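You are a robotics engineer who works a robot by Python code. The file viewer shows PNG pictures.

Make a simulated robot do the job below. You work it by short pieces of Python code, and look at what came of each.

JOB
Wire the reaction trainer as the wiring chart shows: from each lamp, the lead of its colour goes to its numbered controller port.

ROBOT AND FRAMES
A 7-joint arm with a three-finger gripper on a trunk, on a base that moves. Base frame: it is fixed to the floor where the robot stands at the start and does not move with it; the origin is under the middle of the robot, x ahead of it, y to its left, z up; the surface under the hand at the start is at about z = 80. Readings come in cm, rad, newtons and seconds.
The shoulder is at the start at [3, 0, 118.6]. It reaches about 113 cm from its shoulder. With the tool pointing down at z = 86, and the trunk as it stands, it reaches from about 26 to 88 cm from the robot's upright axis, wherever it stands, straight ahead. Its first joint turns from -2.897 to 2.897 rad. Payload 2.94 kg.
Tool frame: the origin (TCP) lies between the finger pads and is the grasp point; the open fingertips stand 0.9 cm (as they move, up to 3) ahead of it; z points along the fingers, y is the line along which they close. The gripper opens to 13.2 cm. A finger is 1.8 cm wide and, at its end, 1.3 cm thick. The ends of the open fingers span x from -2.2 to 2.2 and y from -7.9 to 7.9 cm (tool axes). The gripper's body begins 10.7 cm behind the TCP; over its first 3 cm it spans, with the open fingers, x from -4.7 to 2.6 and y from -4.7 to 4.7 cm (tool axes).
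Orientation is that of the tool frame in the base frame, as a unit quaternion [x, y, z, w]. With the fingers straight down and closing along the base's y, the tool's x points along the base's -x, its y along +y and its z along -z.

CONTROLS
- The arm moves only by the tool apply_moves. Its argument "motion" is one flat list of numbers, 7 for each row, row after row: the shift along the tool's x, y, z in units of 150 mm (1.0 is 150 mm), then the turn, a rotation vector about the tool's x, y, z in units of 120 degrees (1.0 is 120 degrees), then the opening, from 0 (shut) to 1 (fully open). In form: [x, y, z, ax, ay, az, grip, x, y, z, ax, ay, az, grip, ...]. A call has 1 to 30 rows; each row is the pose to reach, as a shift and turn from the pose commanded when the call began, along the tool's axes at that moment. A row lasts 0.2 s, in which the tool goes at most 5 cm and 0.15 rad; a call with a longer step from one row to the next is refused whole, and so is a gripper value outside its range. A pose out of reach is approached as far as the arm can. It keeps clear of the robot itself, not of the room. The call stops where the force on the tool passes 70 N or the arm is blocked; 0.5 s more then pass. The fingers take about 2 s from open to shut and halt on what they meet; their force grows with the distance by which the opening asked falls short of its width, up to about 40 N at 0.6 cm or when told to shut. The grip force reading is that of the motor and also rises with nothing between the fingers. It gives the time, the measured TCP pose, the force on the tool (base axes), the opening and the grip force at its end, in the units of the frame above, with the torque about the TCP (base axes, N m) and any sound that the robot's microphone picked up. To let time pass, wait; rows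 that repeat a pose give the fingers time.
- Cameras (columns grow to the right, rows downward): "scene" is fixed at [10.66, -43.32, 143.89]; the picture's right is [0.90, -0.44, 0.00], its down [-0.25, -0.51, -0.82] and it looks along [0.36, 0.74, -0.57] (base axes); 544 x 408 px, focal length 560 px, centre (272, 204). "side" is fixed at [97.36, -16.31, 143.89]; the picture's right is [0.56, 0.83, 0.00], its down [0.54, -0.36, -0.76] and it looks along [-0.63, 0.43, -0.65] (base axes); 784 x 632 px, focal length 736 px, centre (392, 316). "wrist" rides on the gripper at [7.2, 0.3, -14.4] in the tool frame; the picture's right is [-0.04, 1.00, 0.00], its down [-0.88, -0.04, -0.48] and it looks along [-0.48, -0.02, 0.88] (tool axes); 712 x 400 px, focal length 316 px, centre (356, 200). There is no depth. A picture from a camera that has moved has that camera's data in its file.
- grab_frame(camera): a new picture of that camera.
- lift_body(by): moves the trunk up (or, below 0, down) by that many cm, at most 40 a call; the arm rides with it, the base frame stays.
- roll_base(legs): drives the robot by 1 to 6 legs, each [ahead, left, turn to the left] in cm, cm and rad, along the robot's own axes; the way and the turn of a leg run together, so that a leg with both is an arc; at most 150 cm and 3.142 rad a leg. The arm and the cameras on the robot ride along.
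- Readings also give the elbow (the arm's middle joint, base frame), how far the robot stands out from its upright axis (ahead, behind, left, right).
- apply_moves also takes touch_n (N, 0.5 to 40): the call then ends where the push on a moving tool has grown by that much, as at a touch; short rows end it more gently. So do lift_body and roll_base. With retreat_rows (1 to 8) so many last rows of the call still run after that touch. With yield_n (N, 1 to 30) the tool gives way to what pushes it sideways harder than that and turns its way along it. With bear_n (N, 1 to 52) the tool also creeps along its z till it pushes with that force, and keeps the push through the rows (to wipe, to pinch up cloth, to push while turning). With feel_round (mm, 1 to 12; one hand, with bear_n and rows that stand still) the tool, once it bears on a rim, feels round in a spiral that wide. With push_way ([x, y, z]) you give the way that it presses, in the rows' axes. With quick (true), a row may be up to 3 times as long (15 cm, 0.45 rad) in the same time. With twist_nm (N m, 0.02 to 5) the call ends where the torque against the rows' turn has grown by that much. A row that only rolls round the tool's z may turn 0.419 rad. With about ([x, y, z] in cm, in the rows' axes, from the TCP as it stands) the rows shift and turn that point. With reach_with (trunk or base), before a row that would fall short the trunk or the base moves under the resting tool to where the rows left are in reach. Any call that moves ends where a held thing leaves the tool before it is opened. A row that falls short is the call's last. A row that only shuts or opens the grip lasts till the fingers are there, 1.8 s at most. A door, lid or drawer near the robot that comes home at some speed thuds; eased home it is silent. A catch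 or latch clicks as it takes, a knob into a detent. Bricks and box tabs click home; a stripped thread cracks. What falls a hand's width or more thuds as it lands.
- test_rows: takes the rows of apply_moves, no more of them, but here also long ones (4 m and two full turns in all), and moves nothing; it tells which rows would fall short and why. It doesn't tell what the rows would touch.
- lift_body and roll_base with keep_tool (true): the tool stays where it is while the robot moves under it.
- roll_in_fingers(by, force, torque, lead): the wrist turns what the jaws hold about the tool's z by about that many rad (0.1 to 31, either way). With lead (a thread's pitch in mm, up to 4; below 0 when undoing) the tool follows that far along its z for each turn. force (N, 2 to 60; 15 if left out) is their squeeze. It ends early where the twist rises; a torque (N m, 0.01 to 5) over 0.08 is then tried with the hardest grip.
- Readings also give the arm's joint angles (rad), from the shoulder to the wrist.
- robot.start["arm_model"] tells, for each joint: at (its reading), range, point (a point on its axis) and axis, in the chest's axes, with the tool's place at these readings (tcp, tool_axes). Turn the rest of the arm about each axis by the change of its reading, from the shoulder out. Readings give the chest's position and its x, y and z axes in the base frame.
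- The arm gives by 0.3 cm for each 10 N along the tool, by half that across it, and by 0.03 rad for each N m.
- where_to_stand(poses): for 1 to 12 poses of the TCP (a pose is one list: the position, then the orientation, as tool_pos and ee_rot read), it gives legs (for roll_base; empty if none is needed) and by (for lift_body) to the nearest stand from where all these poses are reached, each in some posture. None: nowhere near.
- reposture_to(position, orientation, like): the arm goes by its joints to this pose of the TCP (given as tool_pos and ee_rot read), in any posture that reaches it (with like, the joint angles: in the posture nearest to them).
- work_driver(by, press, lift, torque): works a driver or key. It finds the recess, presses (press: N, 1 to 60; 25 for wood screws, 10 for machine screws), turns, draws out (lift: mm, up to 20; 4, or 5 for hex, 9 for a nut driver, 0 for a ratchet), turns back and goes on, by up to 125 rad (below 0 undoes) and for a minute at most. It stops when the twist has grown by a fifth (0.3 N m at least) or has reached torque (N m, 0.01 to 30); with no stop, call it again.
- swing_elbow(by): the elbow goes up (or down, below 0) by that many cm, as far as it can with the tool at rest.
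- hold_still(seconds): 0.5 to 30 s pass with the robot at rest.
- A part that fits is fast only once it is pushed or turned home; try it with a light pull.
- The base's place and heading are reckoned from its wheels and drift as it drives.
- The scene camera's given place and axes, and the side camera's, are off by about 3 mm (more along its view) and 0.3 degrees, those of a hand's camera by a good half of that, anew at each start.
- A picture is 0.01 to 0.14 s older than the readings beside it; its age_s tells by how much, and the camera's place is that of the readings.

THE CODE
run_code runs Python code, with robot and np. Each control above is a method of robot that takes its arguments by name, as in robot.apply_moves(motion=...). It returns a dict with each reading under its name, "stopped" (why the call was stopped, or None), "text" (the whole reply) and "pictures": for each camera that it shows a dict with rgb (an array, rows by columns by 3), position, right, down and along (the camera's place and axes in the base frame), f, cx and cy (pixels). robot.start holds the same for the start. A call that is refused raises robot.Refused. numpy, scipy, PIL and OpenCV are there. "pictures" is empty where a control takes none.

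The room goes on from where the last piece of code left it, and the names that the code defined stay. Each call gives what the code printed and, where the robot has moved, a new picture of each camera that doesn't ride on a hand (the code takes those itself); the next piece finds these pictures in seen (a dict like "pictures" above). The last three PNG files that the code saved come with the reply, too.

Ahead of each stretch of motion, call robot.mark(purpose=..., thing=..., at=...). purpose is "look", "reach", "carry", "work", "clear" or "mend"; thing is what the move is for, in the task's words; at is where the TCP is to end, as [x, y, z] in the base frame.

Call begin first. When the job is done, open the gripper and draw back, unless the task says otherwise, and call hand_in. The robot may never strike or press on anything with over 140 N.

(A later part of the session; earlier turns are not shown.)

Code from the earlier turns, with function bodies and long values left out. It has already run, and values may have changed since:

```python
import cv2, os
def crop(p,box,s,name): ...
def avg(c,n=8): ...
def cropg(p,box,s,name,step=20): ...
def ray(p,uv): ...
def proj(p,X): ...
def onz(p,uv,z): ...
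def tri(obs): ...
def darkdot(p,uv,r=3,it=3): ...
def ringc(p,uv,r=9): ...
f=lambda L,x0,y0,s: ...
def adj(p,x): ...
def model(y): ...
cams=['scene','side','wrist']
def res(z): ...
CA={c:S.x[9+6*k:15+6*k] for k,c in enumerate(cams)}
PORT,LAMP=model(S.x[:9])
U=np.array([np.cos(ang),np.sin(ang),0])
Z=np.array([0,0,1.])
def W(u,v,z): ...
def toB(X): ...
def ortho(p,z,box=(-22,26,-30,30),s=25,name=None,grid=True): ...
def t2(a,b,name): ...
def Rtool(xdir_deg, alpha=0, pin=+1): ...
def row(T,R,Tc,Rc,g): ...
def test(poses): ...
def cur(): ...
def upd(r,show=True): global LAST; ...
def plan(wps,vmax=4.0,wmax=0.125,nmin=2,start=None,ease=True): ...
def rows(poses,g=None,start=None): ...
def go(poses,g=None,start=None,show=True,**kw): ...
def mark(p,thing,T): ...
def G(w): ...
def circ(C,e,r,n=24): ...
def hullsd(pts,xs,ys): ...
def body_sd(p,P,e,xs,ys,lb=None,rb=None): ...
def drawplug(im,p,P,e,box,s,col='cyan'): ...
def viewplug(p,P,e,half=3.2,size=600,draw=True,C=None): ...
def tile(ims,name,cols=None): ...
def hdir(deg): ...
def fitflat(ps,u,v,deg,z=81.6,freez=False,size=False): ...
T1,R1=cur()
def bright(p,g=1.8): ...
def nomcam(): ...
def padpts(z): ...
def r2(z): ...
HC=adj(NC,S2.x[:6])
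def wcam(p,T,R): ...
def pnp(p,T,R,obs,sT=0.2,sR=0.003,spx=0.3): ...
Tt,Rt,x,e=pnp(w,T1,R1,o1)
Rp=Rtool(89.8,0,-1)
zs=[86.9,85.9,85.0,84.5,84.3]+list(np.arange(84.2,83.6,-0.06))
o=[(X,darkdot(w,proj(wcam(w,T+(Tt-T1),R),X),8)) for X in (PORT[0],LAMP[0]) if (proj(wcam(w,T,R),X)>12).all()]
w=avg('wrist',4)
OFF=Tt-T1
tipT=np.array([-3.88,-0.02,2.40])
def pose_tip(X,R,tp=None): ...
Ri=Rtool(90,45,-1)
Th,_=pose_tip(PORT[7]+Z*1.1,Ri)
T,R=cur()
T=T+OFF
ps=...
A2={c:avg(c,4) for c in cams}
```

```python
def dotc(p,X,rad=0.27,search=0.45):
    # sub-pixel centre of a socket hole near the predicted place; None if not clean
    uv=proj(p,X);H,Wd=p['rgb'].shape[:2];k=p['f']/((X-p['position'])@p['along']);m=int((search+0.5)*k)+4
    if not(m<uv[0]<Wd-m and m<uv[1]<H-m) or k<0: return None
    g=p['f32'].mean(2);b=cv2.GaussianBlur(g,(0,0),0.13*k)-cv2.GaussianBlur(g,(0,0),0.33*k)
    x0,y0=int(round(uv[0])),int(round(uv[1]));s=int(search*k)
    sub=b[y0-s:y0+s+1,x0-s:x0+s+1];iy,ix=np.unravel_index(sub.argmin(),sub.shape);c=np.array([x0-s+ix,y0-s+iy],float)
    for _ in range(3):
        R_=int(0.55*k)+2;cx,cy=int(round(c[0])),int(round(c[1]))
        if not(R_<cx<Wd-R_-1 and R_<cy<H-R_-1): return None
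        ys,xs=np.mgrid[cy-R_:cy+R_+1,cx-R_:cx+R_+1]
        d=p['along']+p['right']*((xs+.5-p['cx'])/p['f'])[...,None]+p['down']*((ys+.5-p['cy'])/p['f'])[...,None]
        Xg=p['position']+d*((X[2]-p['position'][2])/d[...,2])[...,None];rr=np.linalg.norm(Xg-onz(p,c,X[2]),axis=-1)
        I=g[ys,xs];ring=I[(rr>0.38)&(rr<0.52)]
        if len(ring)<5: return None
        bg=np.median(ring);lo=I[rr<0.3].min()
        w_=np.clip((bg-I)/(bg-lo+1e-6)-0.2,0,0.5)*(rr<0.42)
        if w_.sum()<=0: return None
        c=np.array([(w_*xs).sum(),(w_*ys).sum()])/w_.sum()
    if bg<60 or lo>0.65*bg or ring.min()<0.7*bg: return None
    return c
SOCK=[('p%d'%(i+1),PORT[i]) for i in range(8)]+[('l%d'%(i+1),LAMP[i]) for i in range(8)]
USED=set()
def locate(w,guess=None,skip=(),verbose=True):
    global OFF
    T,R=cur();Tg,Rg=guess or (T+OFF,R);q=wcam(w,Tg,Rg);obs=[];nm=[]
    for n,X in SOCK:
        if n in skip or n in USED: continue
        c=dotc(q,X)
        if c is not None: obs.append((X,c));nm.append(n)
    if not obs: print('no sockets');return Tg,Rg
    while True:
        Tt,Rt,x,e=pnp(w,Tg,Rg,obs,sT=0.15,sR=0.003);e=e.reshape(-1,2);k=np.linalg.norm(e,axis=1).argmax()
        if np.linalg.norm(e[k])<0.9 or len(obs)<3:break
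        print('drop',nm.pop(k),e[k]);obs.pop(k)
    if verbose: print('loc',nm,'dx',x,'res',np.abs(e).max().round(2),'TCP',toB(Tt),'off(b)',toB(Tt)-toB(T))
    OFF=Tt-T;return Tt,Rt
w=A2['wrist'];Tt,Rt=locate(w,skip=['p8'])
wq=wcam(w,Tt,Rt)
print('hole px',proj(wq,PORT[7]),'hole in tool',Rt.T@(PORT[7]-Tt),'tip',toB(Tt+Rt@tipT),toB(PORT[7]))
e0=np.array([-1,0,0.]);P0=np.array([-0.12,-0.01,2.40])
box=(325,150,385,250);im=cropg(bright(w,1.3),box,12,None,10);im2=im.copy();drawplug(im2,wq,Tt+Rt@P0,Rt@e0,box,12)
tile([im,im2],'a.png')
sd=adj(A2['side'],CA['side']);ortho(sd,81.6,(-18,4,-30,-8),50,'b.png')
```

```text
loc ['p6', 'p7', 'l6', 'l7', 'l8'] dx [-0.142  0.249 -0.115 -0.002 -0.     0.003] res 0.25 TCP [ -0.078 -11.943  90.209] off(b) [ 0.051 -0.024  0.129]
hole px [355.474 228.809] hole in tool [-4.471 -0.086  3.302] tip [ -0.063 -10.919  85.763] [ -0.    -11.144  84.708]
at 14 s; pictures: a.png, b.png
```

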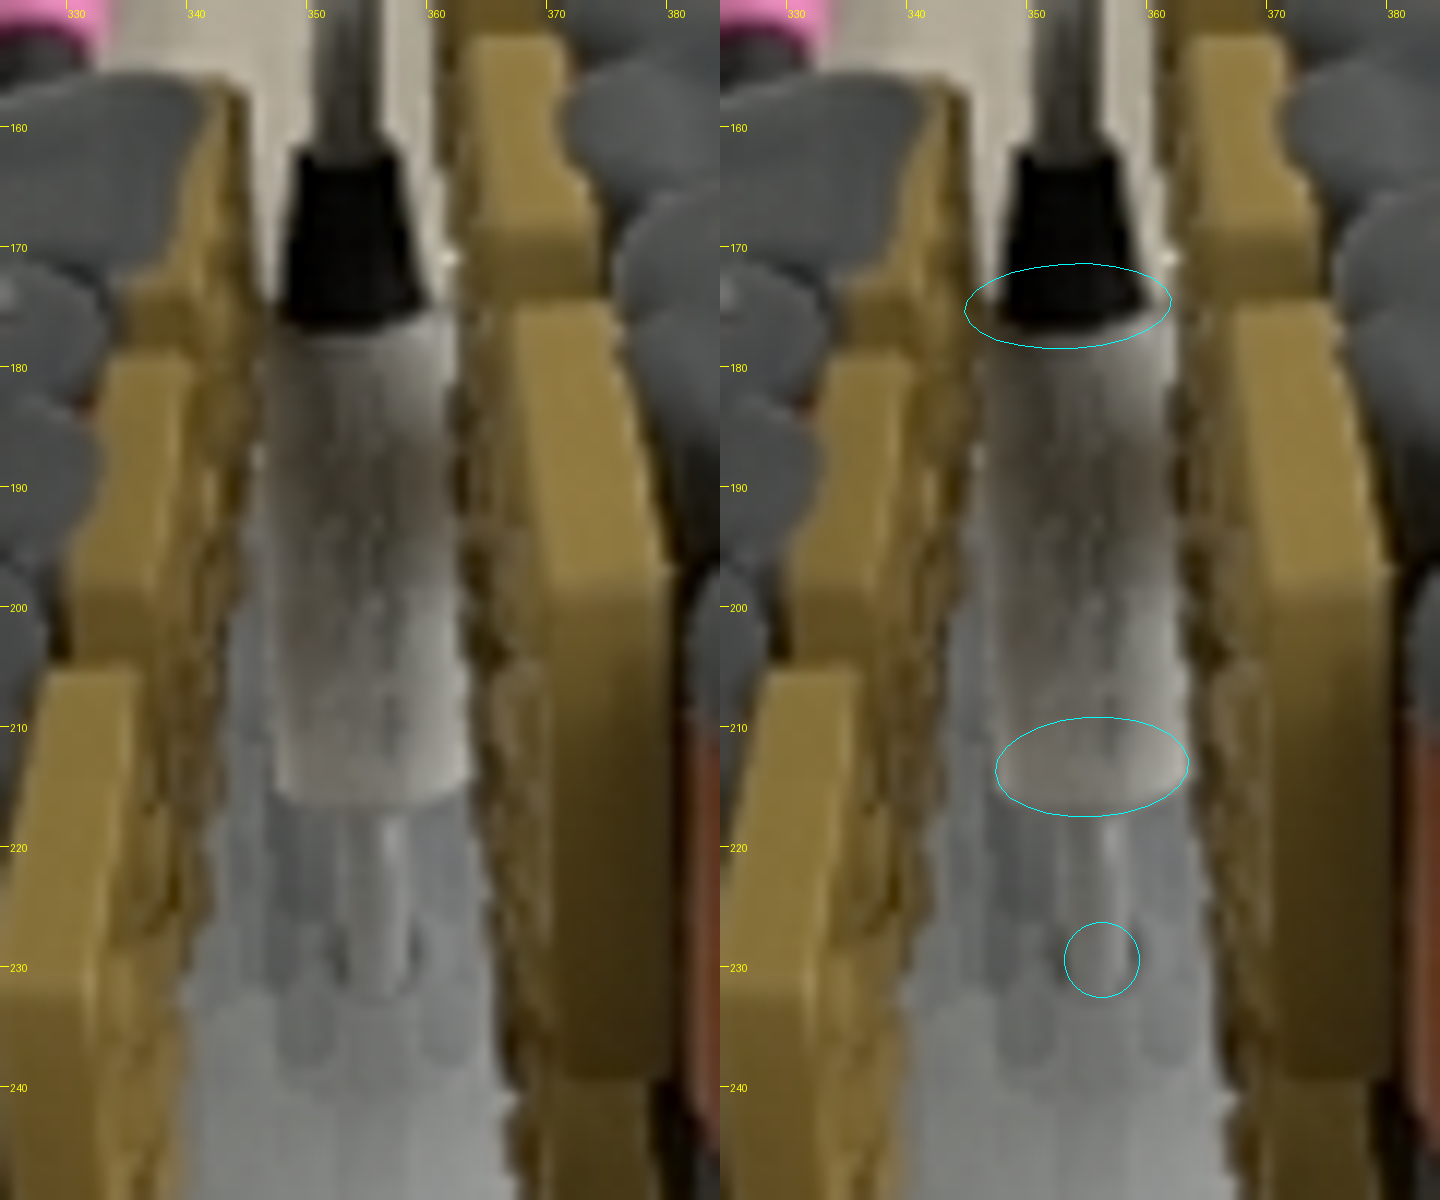

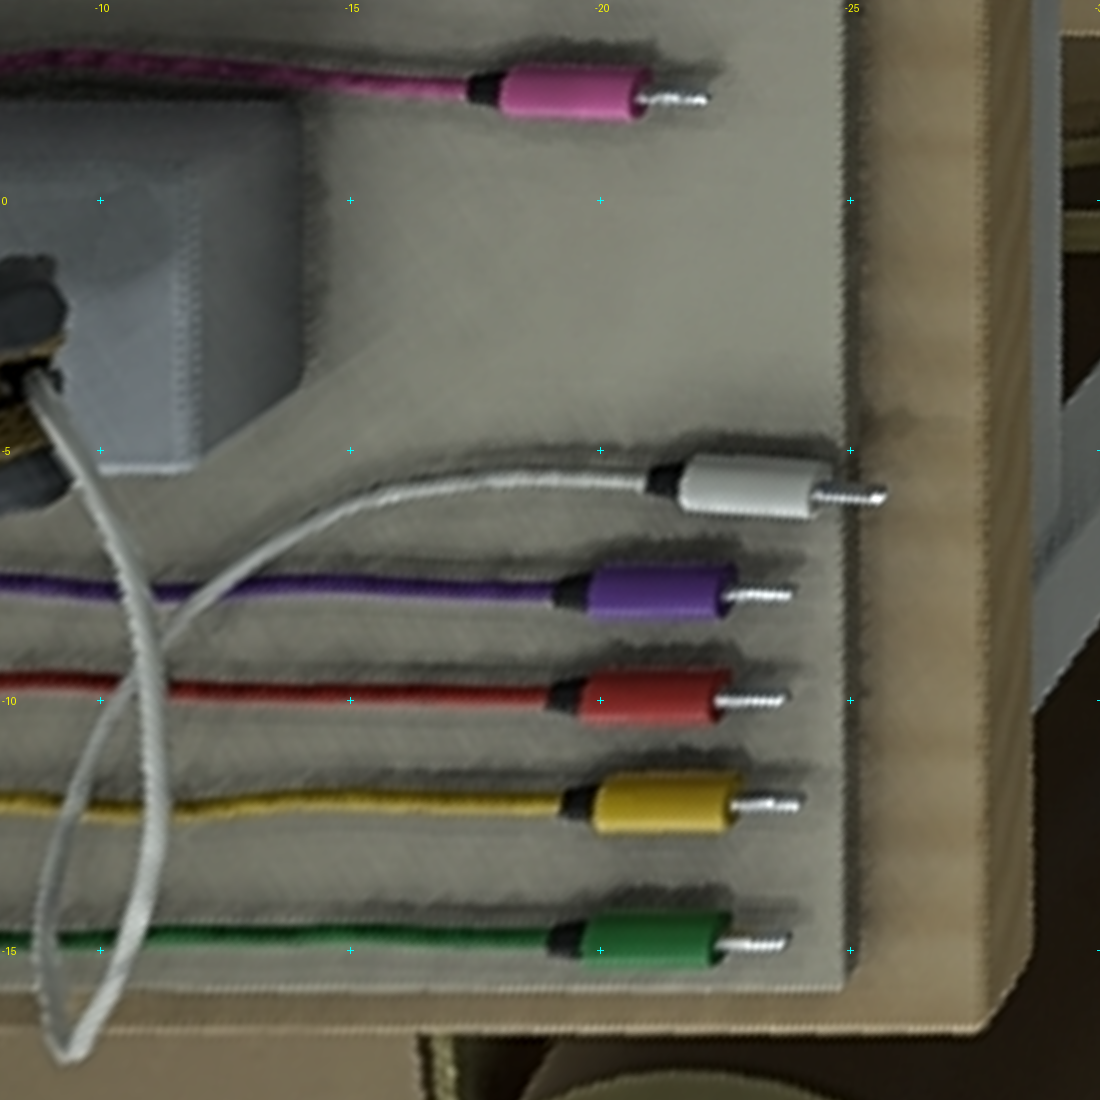

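```python
tipT=np.array([-3.88,-0.06,2.40])
tip0=Tt+Rt@tipT;H=PORT[7].copy();d=(H-tip0)/np.linalg.norm(H-tip0);L=np.linalg.norm(H-tip0);print(toB(tip0),L)
ds=[0.35,0.6,0.72]+list(np.arange(0.78,L+0.35,0.05))
ps=[(Tt+d*a,Rt) for a in ds]
mark('work','white plug into port 8',Tt+d*L)
r=go(ps,start=(Tt,Rt),touch_n=1.5)
w=avg('wrist',4);Tt,Rt=locate(w,skip=['p8']);print('tip',toB(Tt+Rt@tipT))
wq=wcam(w,Tt,Rt)
im=cropg(bright(w,1.3),box,12,None,10);im2=im.copy();drawplug(im2,wq,Tt+Rt@P0,Rt@e0,box,12)
tile([im,im2],'a.png')
cropg(bright(avg('scene',3),1.3),(345,225,405,275),20,'c.png',10)
```

```text
[ -0.023 -10.919  85.763] 1.0786721150844656
t 16.9 TCP(b) [ -0.038 -12.142  89.02 ] F(b) [-1.271 -0.441  0.7  ] M [-0.04, 0.04, 0.01] open 0.96 gf 21.3 q [-0.572, 0.506, 0.649, 1.527, -1.025, 0.955, -0.56] stop stopped in row 14: the force on the tool changed by as much as was asked; the commanded pose now lies on the row's line, as far along as the tool got
    joints allow a turn about the tool's z of: [3.84, -2.443]
    stopped in row 14: the force on the tool changed by as much as was asked; the commanded pose now lies on the row's line, as far along as the tool got
loc ['p6', 'p7', 'l6', 'l7', 'l8'] dx [ 0.021 -0.027 -0.021 -0.003 -0.001  0.002] res 0.21 TCP [  0.022 -12.198  89.127] off(b) [ 0.06  -0.057  0.107]
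tip [  0.076 -11.18   84.68 ]
at 17 s; pictures: scene, side, a.png, c.png
```

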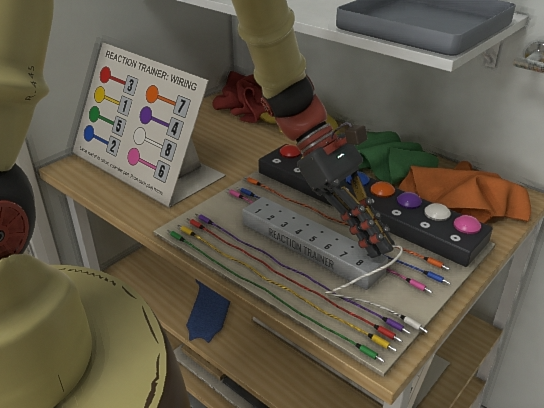

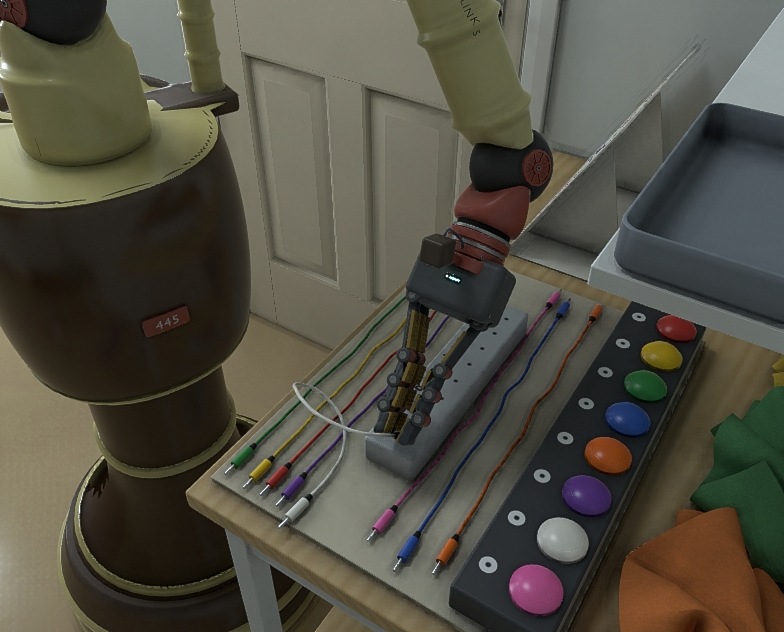

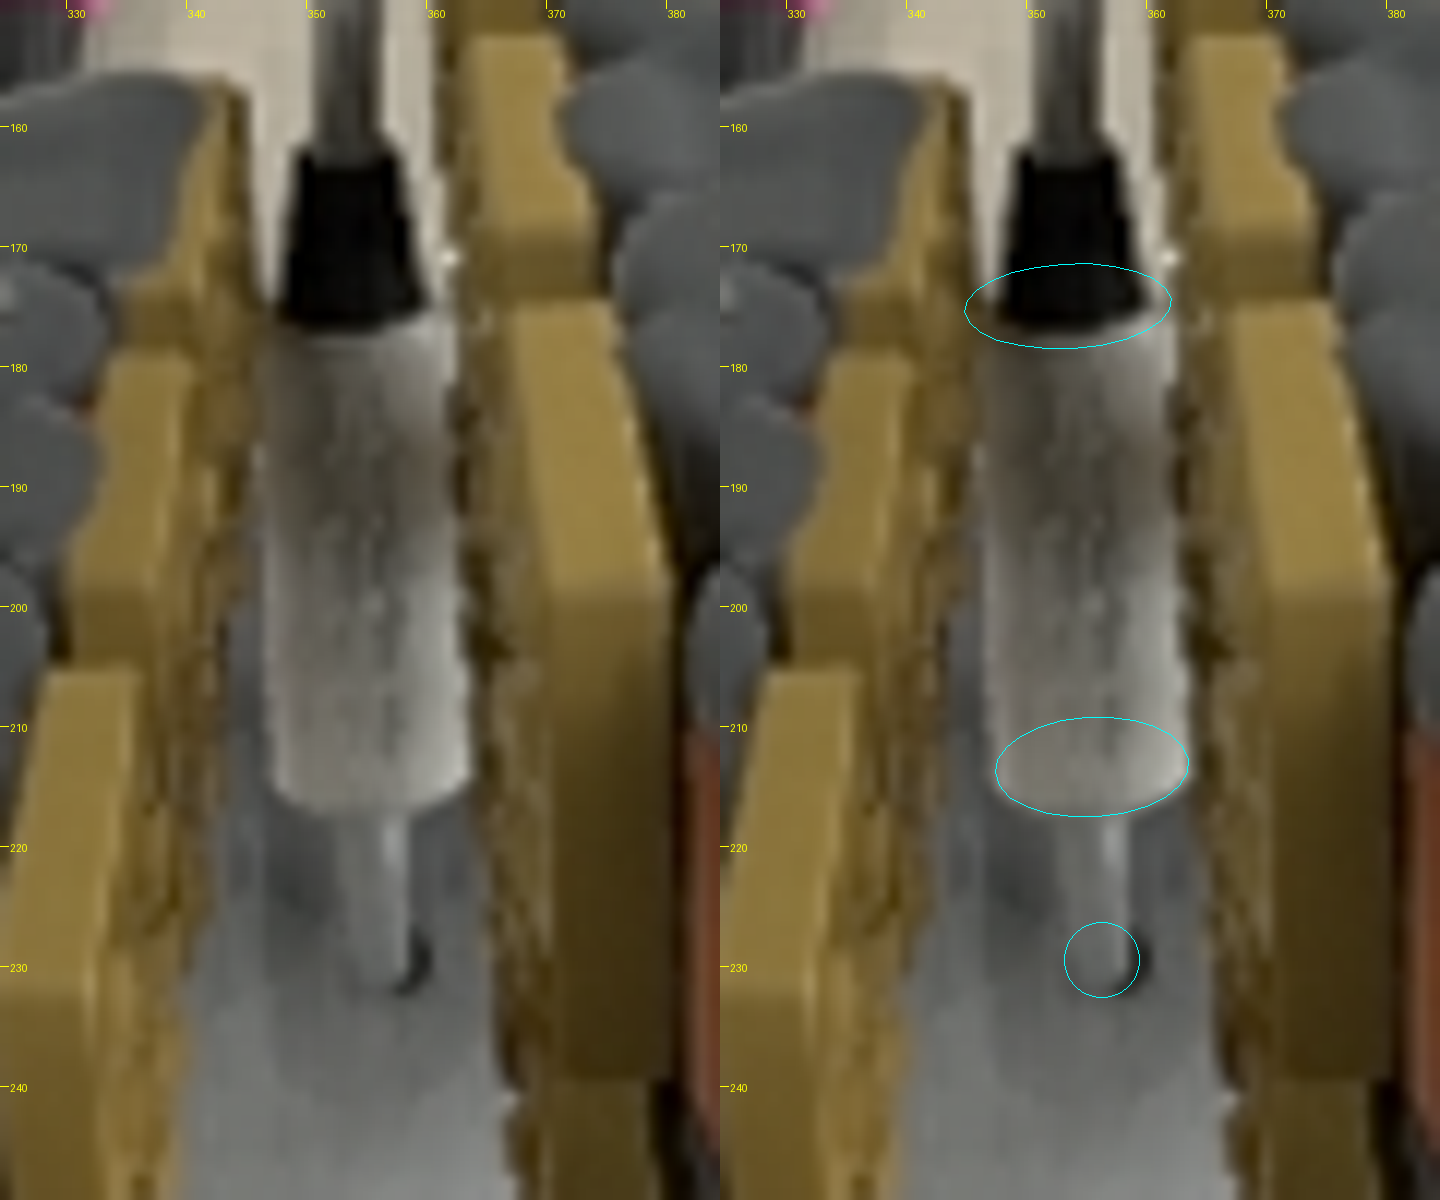

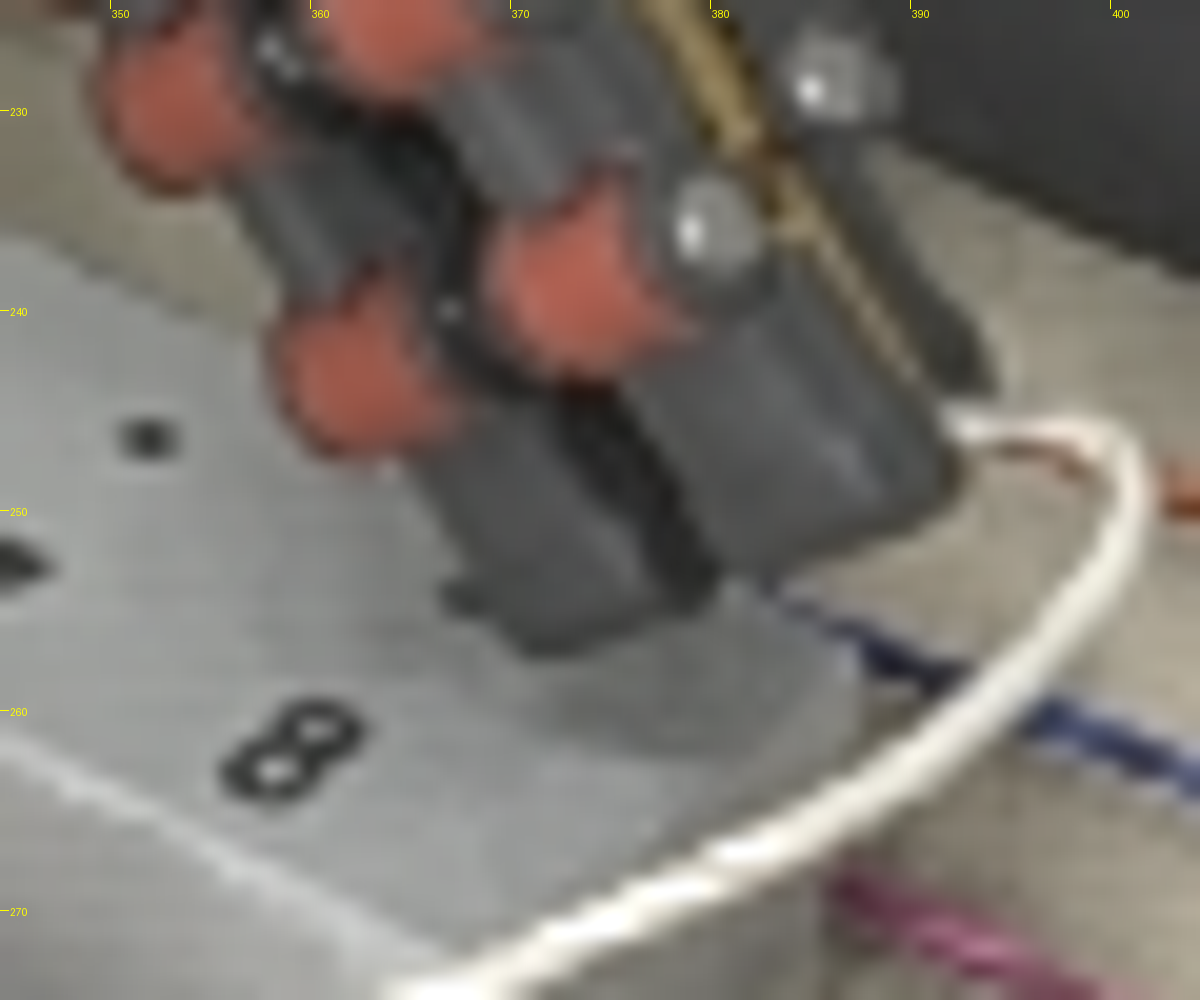

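```python
pivT=np.array([-0.5,-0.03,2.40]);Lp=3.38
s_=hdir(90)
def arcpose(H,s,R,beta,sink,piv=None,L=None):
    b=np.radians(beta);piv=pivT if piv is None else piv;L=L or Lp
    return (H+s*0.03-Z*sink+L*(-s*np.cos(b)+Z*np.sin(b))-R@piv,R)
bs=np.linspace(45,72,7)[1:]
ps=[arcpose(H,s_,Rt,b,np.interp(b,[45,60,70,80,90],[0.05,0.1,0.16,0.26,0.4])) for b in bs]
print([toB(p[0]) for p in ps])
r=go(ps,start=(Tt,Rt),touch_n=12)
w=avg('wrist',4);Tt,Rt=locate(w,skip=['p8']);wq=wcam(w,Tt,Rt)
pv=Tt+Rt@pivT;e=(H-Z*0.15-pv);print('len',np.linalg.norm(e));e/=np.linalg.norm(e);print('beta',np.degrees(np.arcsin(-e[2])))
im=cropg(bright(w,1.3),box,12,None,10);im2=im.copy();drawplug(im2,wq,pv-e*0.38,e,box,12)
tile([im,im2],'a.png')
cropg(bright(avg('scene',3),1.3),(345,225,405,275),20,'c.png',10)
```

```text
[array([ -0.021, -11.953,  89.255]), array([ -0.021, -11.744,  89.404]), array([ -0.021, -11.524,  89.537]), array([ -0.021, -11.292,  89.644]), array([ -0.021, -11.051,  89.728]), array([ -0.021, -10.802,  89.785])]
t 18.4 TCP(b) [ -0.087 -10.688  89.57 ] F(b) [ 0.33  -0.248 -0.4  ] M [-0.02, -0.01, 0.0] open 0.96 gf 21.3 q [-0.599, 0.499, 0.642, 1.531, -1.0, 0.97, -0.564] stop None
    joints allow a turn about the tool's z of: [3.84, -2.443]
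loc ['p6', 'p7', 'l5', 'l6', 'l7', 'l8'] dx [ 0.024 -0.024  0.097 -0.005 -0.003  0.003] res 0.23 TCP [ -0.014 -10.776  89.774] off(b) [ 0.073 -0.088  0.204]
len 3.323931656314411
beta 72.71602680409876
at 18 s; pictures: scene, side, a.png, c.png
```

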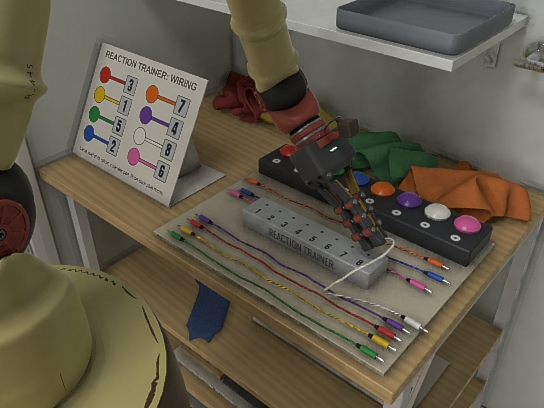

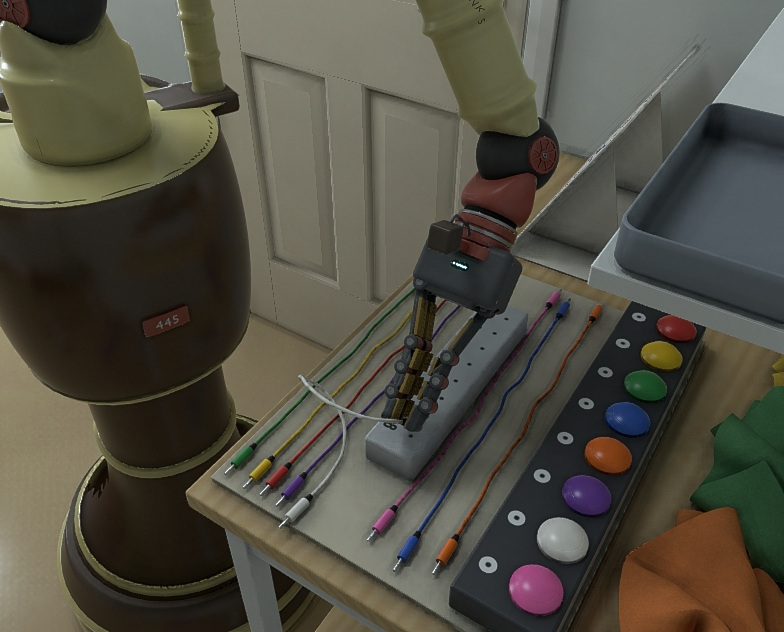

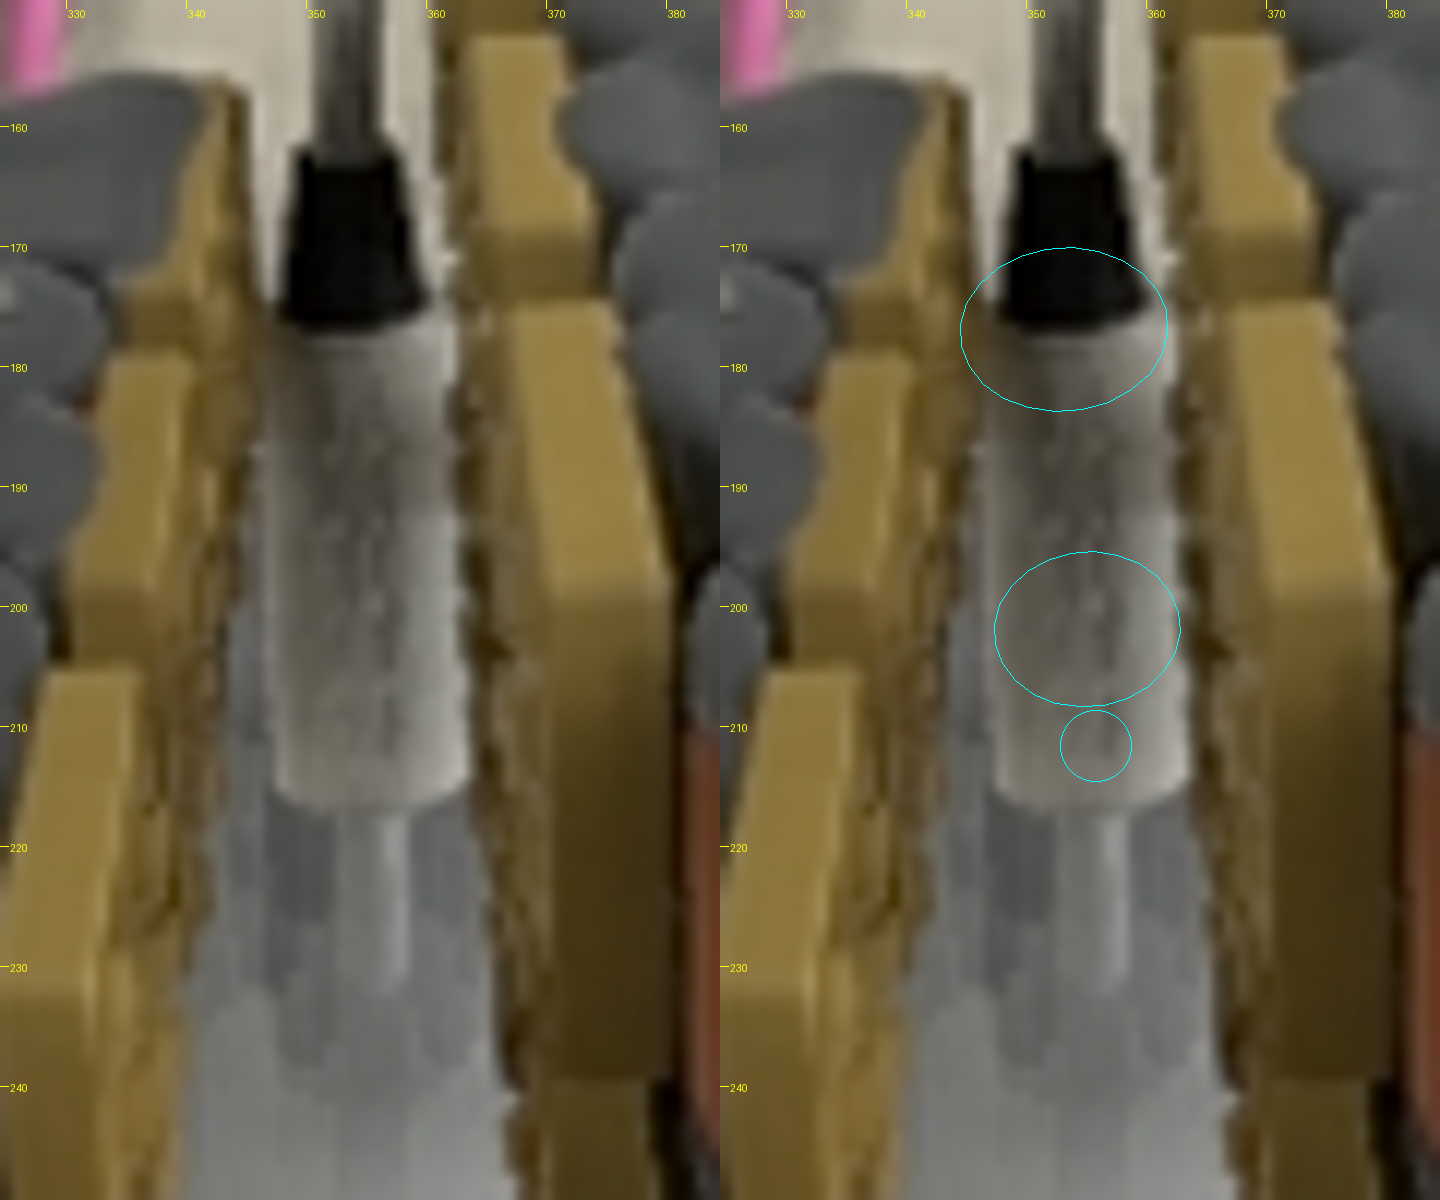

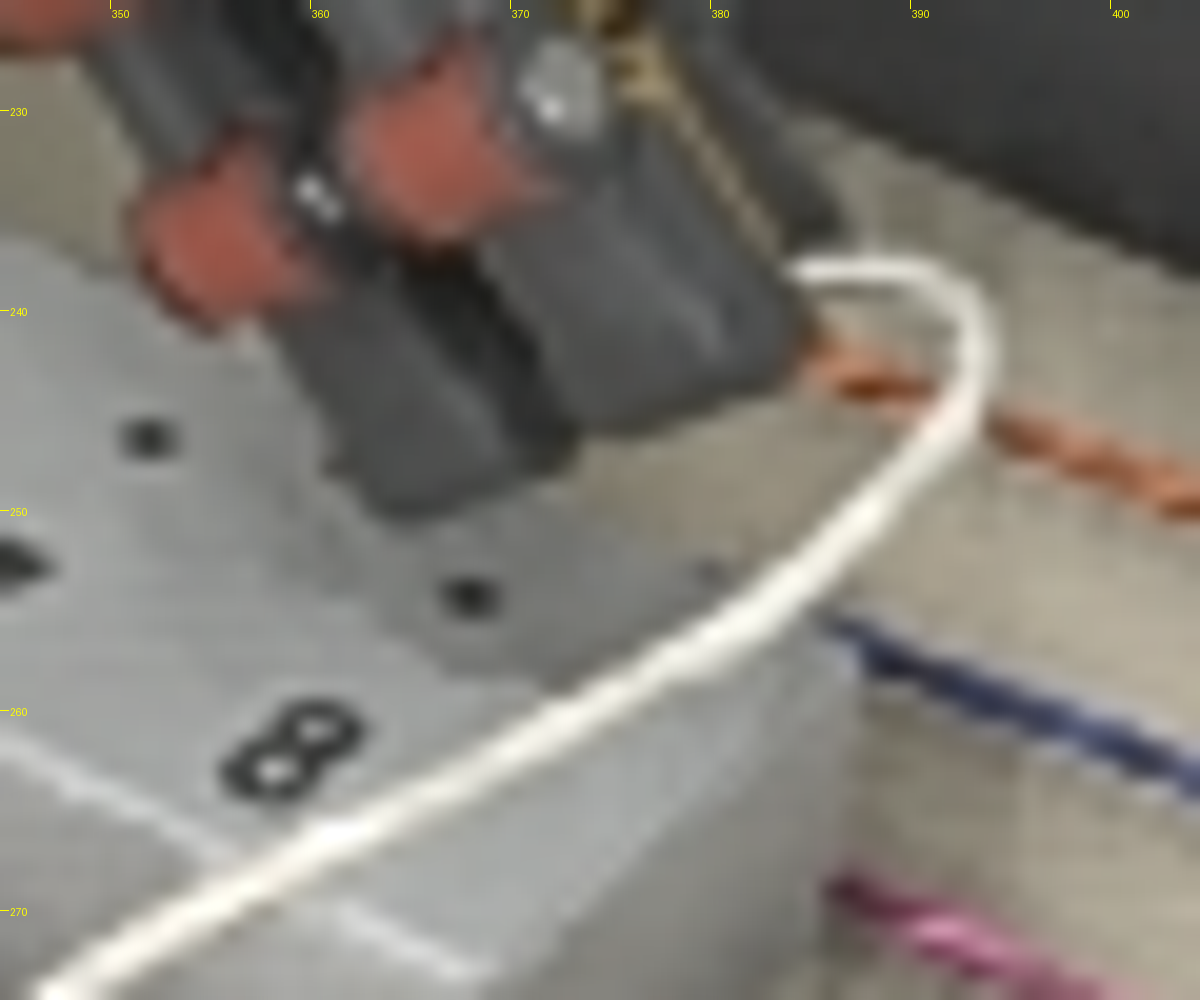

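```python
Ri=Rtool(90,55,-1);e_=-Ri[:,0]
dd=s_*np.cos(np.radians(65))-Z*np.sin(np.radians(65))
ps=plan([pose_tip(H-dd*0.75,Ri)],start=(Tt,Rt))+[pose_tip(H+dd*a,Ri) for a in [-0.45,-0.25,-0.15,-0.08,-0.02,0.04,0.1,0.16]]
mark('mend','white plug into port 8',ps[-1][0])
r=go(ps,start=(Tt,Rt))
w=avg('wrist',4);Tt,Rt=locate(w,skip=['p8']);print('tip',toB(Tt+Rt@tipT),'cmd tip',toB(H+dd*.16));wq=wcam(w,Tt,Rt)
im=cropg(bright(w,1.3),box,12,None,10);im2=im.copy();drawplug(im2,wq,Tt+Rt@P0,Rt@e0,box,12)
tile([im,im2],'a.png')
```

```text
t 20.9 TCP(b) [ -0.33  -11.367  89.08 ] F(b) [ 1.038 -0.112  2.1  ] M [0.01, -0.03, -0.02] open 0.96 gf 21.4 q [-0.641, 0.574, 0.663, 1.478, -1.093, 1.11, -0.456] stop None
    joints allow a turn about the tool's z of: [3.665, -2.618]
loc ['p6', 'p7', 'l6', 'l7', 'l8'] dx [ 0.08   0.122 -0.004 -0.004 -0.002  0.002] res 0.29 TCP [ -0.137 -11.374  89.28 ] off(b) [ 0.194 -0.006  0.2  ]
tip [ -0.067 -11.122  84.725] cmd tip [ -0.    -11.077  84.563]
at 21 s; pictures: scene, side, a.png
```

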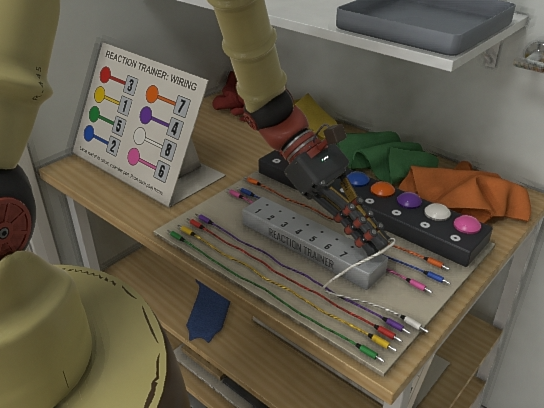

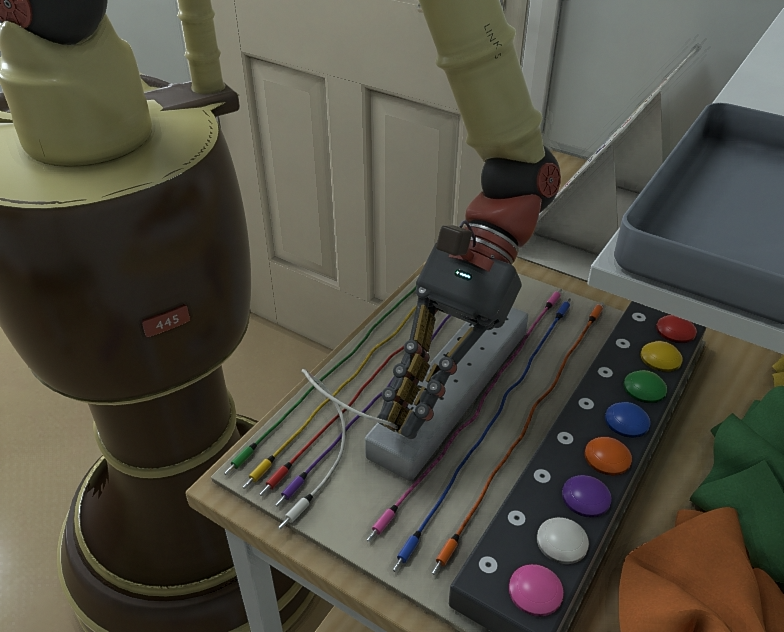

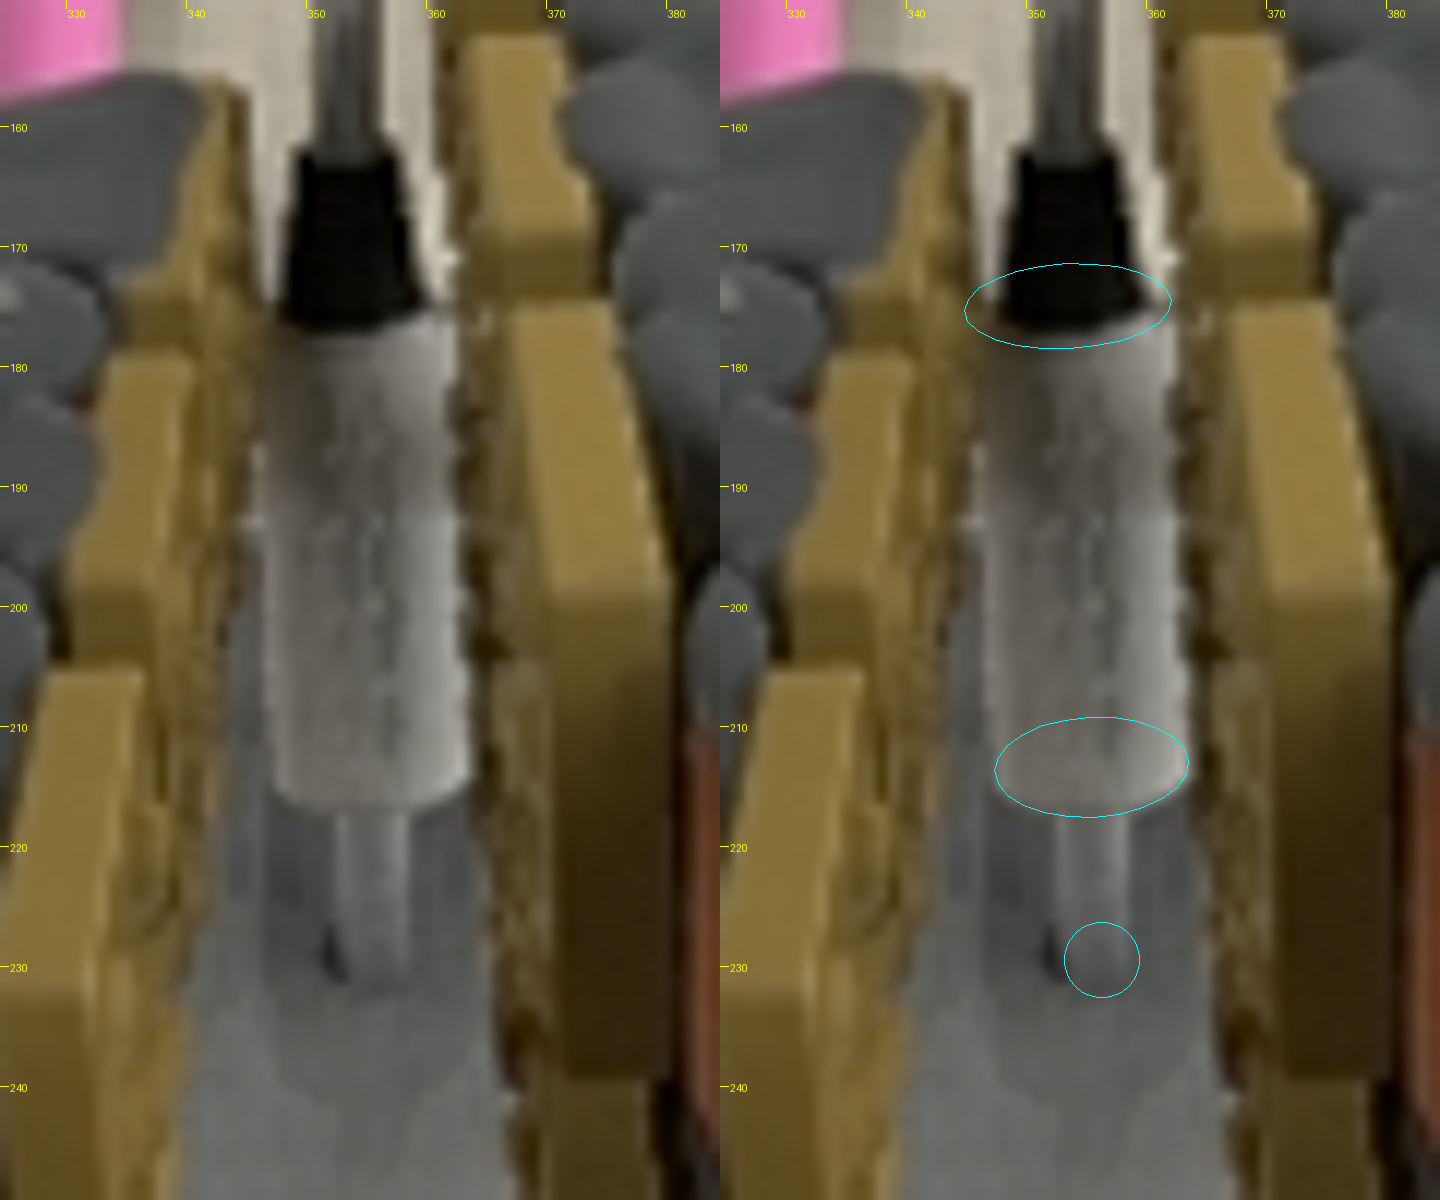

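```python
def rel(ds,R=None,**kw):
    # rows as world shifts from the pose commanded now
    T,Rc=cur();return go([(T+d,Rc) for d in ds],**kw)
def arc(s,b0,b1,n,L=3.38):
    p=lambda b:L*(-s*np.cos(np.radians(b))+Z*np.sin(np.radians(b)))
    return [p(b)-p(b0) for b in np.linspace(b0,b1,n+1)[1:]]
def report(hole,skip,name='a.png',P=None,e=None):
    global Tt,Rt,w,wq
    w=avg('wrist',4);Tt,Rt=locate(w,skip=skip);wq=wcam(w,Tt,Rt)
    print('pivot-hole',toB(Tt+Rt@pivT)-toB(hole),'rigid tip-hole',toB(Tt+Rt@tipT)-toB(hole))
    im=cropg(bright(w,1.3),box,12,None,10);im2=im.copy()
    pv=Tt+Rt@pivT;e=hole-pv;e/=np.linalg.norm(e);print('beta to hole',np.degrees(np.arcsin(-e[2])))
    drawplug(im2,wq,pv-e*0.38,e,box,12);tile([im,im2],name)
mark('work','white plug into port 8',H+Z*4)
d0=U*0.07+e_*0.18
r=rel([U*0.07+e_*0.06,d0,d0]+[d0+a+s_*0.05-Z*0.03*k for k,a in enumerate(arc(s_,55,64,3))],touch_n=22)
report(H,['p8'])
```

```text
t 22.5 TCP(b) [ -0.24  -10.819  89.09 ] F(b) [-0.93  -5.034  6.7  ] M [-0.28, -0.08, -0.02] open 1.01 gf 21.1 q [-0.651, 0.583, 0.66, 1.47, -1.086, 1.126, -0.457] stop None
    joints allow a turn about the tool's z of: [3.665, -2.618]
loc ['p6', 'p7', 'l6', 'l7', 'l8'] dx [-0.017 -0.148  0.055 -0.003 -0.002  0.   ] res 0.21 TCP [ -0.119 -10.956  89.346] off(b) [ 0.121 -0.136  0.256]
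pivot-hole [-0.087 -1.512  2.873] rigid tip-hole [-0.055  0.392  0.08 ]
beta to hole 62.19727647873169
at 23 s; pictures: scene, side, a.png
```

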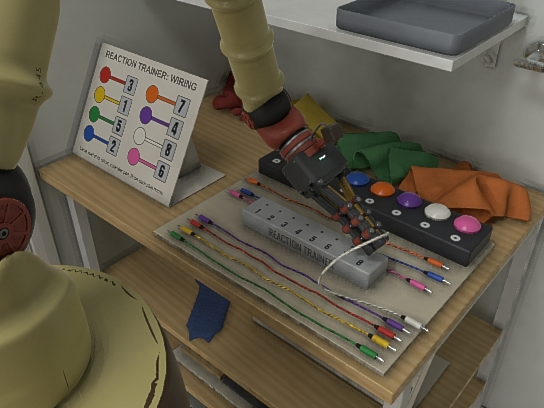

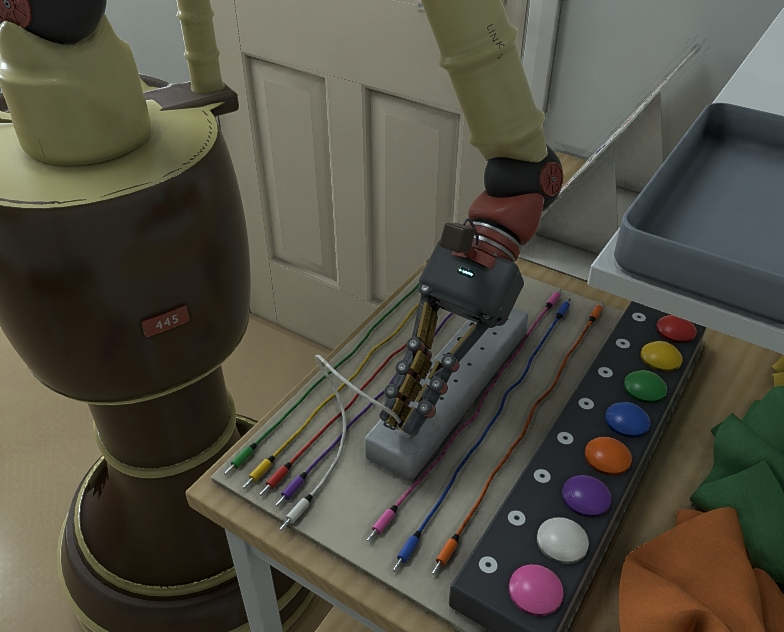

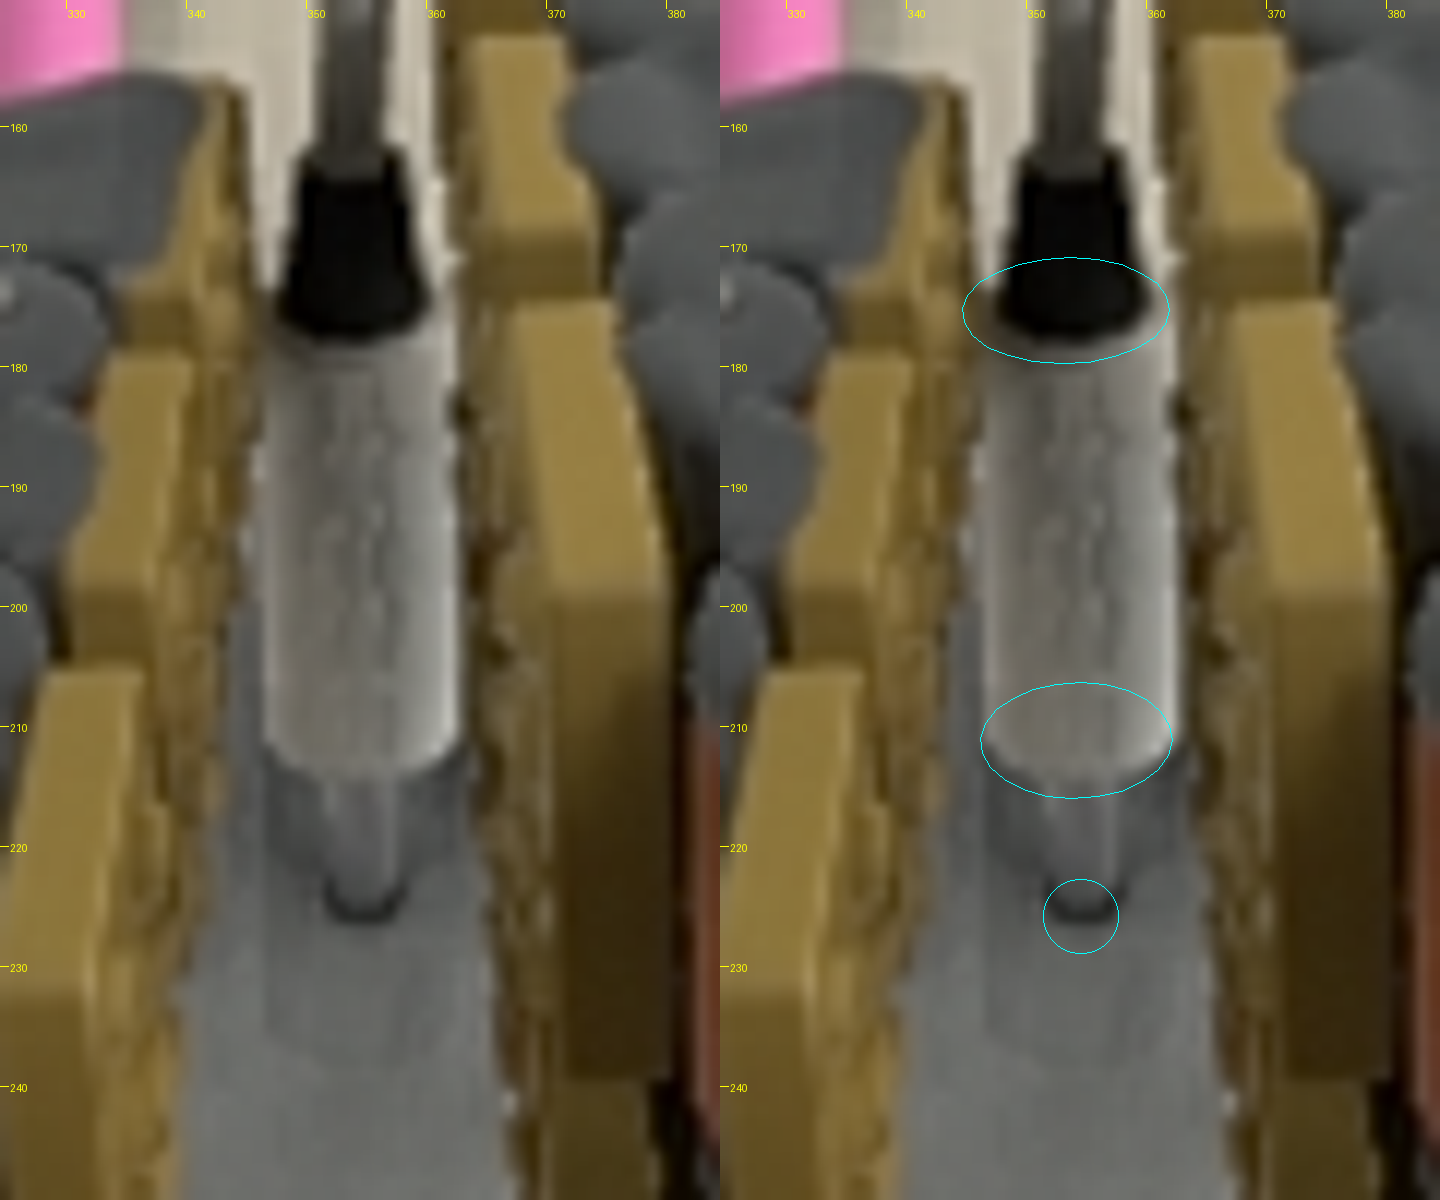

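```python
bs=np.linspace(64.3,90,7)[1:]
ds=[a-Z*np.interp(b,[64,72,80,90],[0,0.08,0.18,0.36])+U*0.03 for a,b in zip(arc(s_,64.3,90,6,3.3),bs)]
r=rel(ds,touch_n=18)
report(H,['p8'])
cropg(bright(avg('scene',3),1.3),(345,215,405,265),20,'c.png',10)
```

```text
t 24.0 TCP(b) [-0.072 -9.262 88.97 ] F(b) [-0.114 -3.1    3.1  ] M [-0.16, -0.01, -0.02] open 0.98 gf 21.7 q [-0.675, 0.593, 0.653, 1.459, -1.059, 1.134, -0.461] stop None
    joints allow a turn about the tool's z of: [3.665, -2.618]
loc ['p6', 'p7', 'l5', 'l6', 'l7', 'l8'] dx [-0.077 -0.043 -0.025 -0.003 -0.001  0.001] res 0.13 TCP [-0.039 -9.408 89.201] off(b) [ 0.033 -0.146  0.231]
pivot-hole [-0.014  0.041  2.722] rigid tip-hole [ 0.006  1.954 -0.064]
beta to hole 89.09335557902597
at 25 s; pictures: scene, side, a.png, c.png
```

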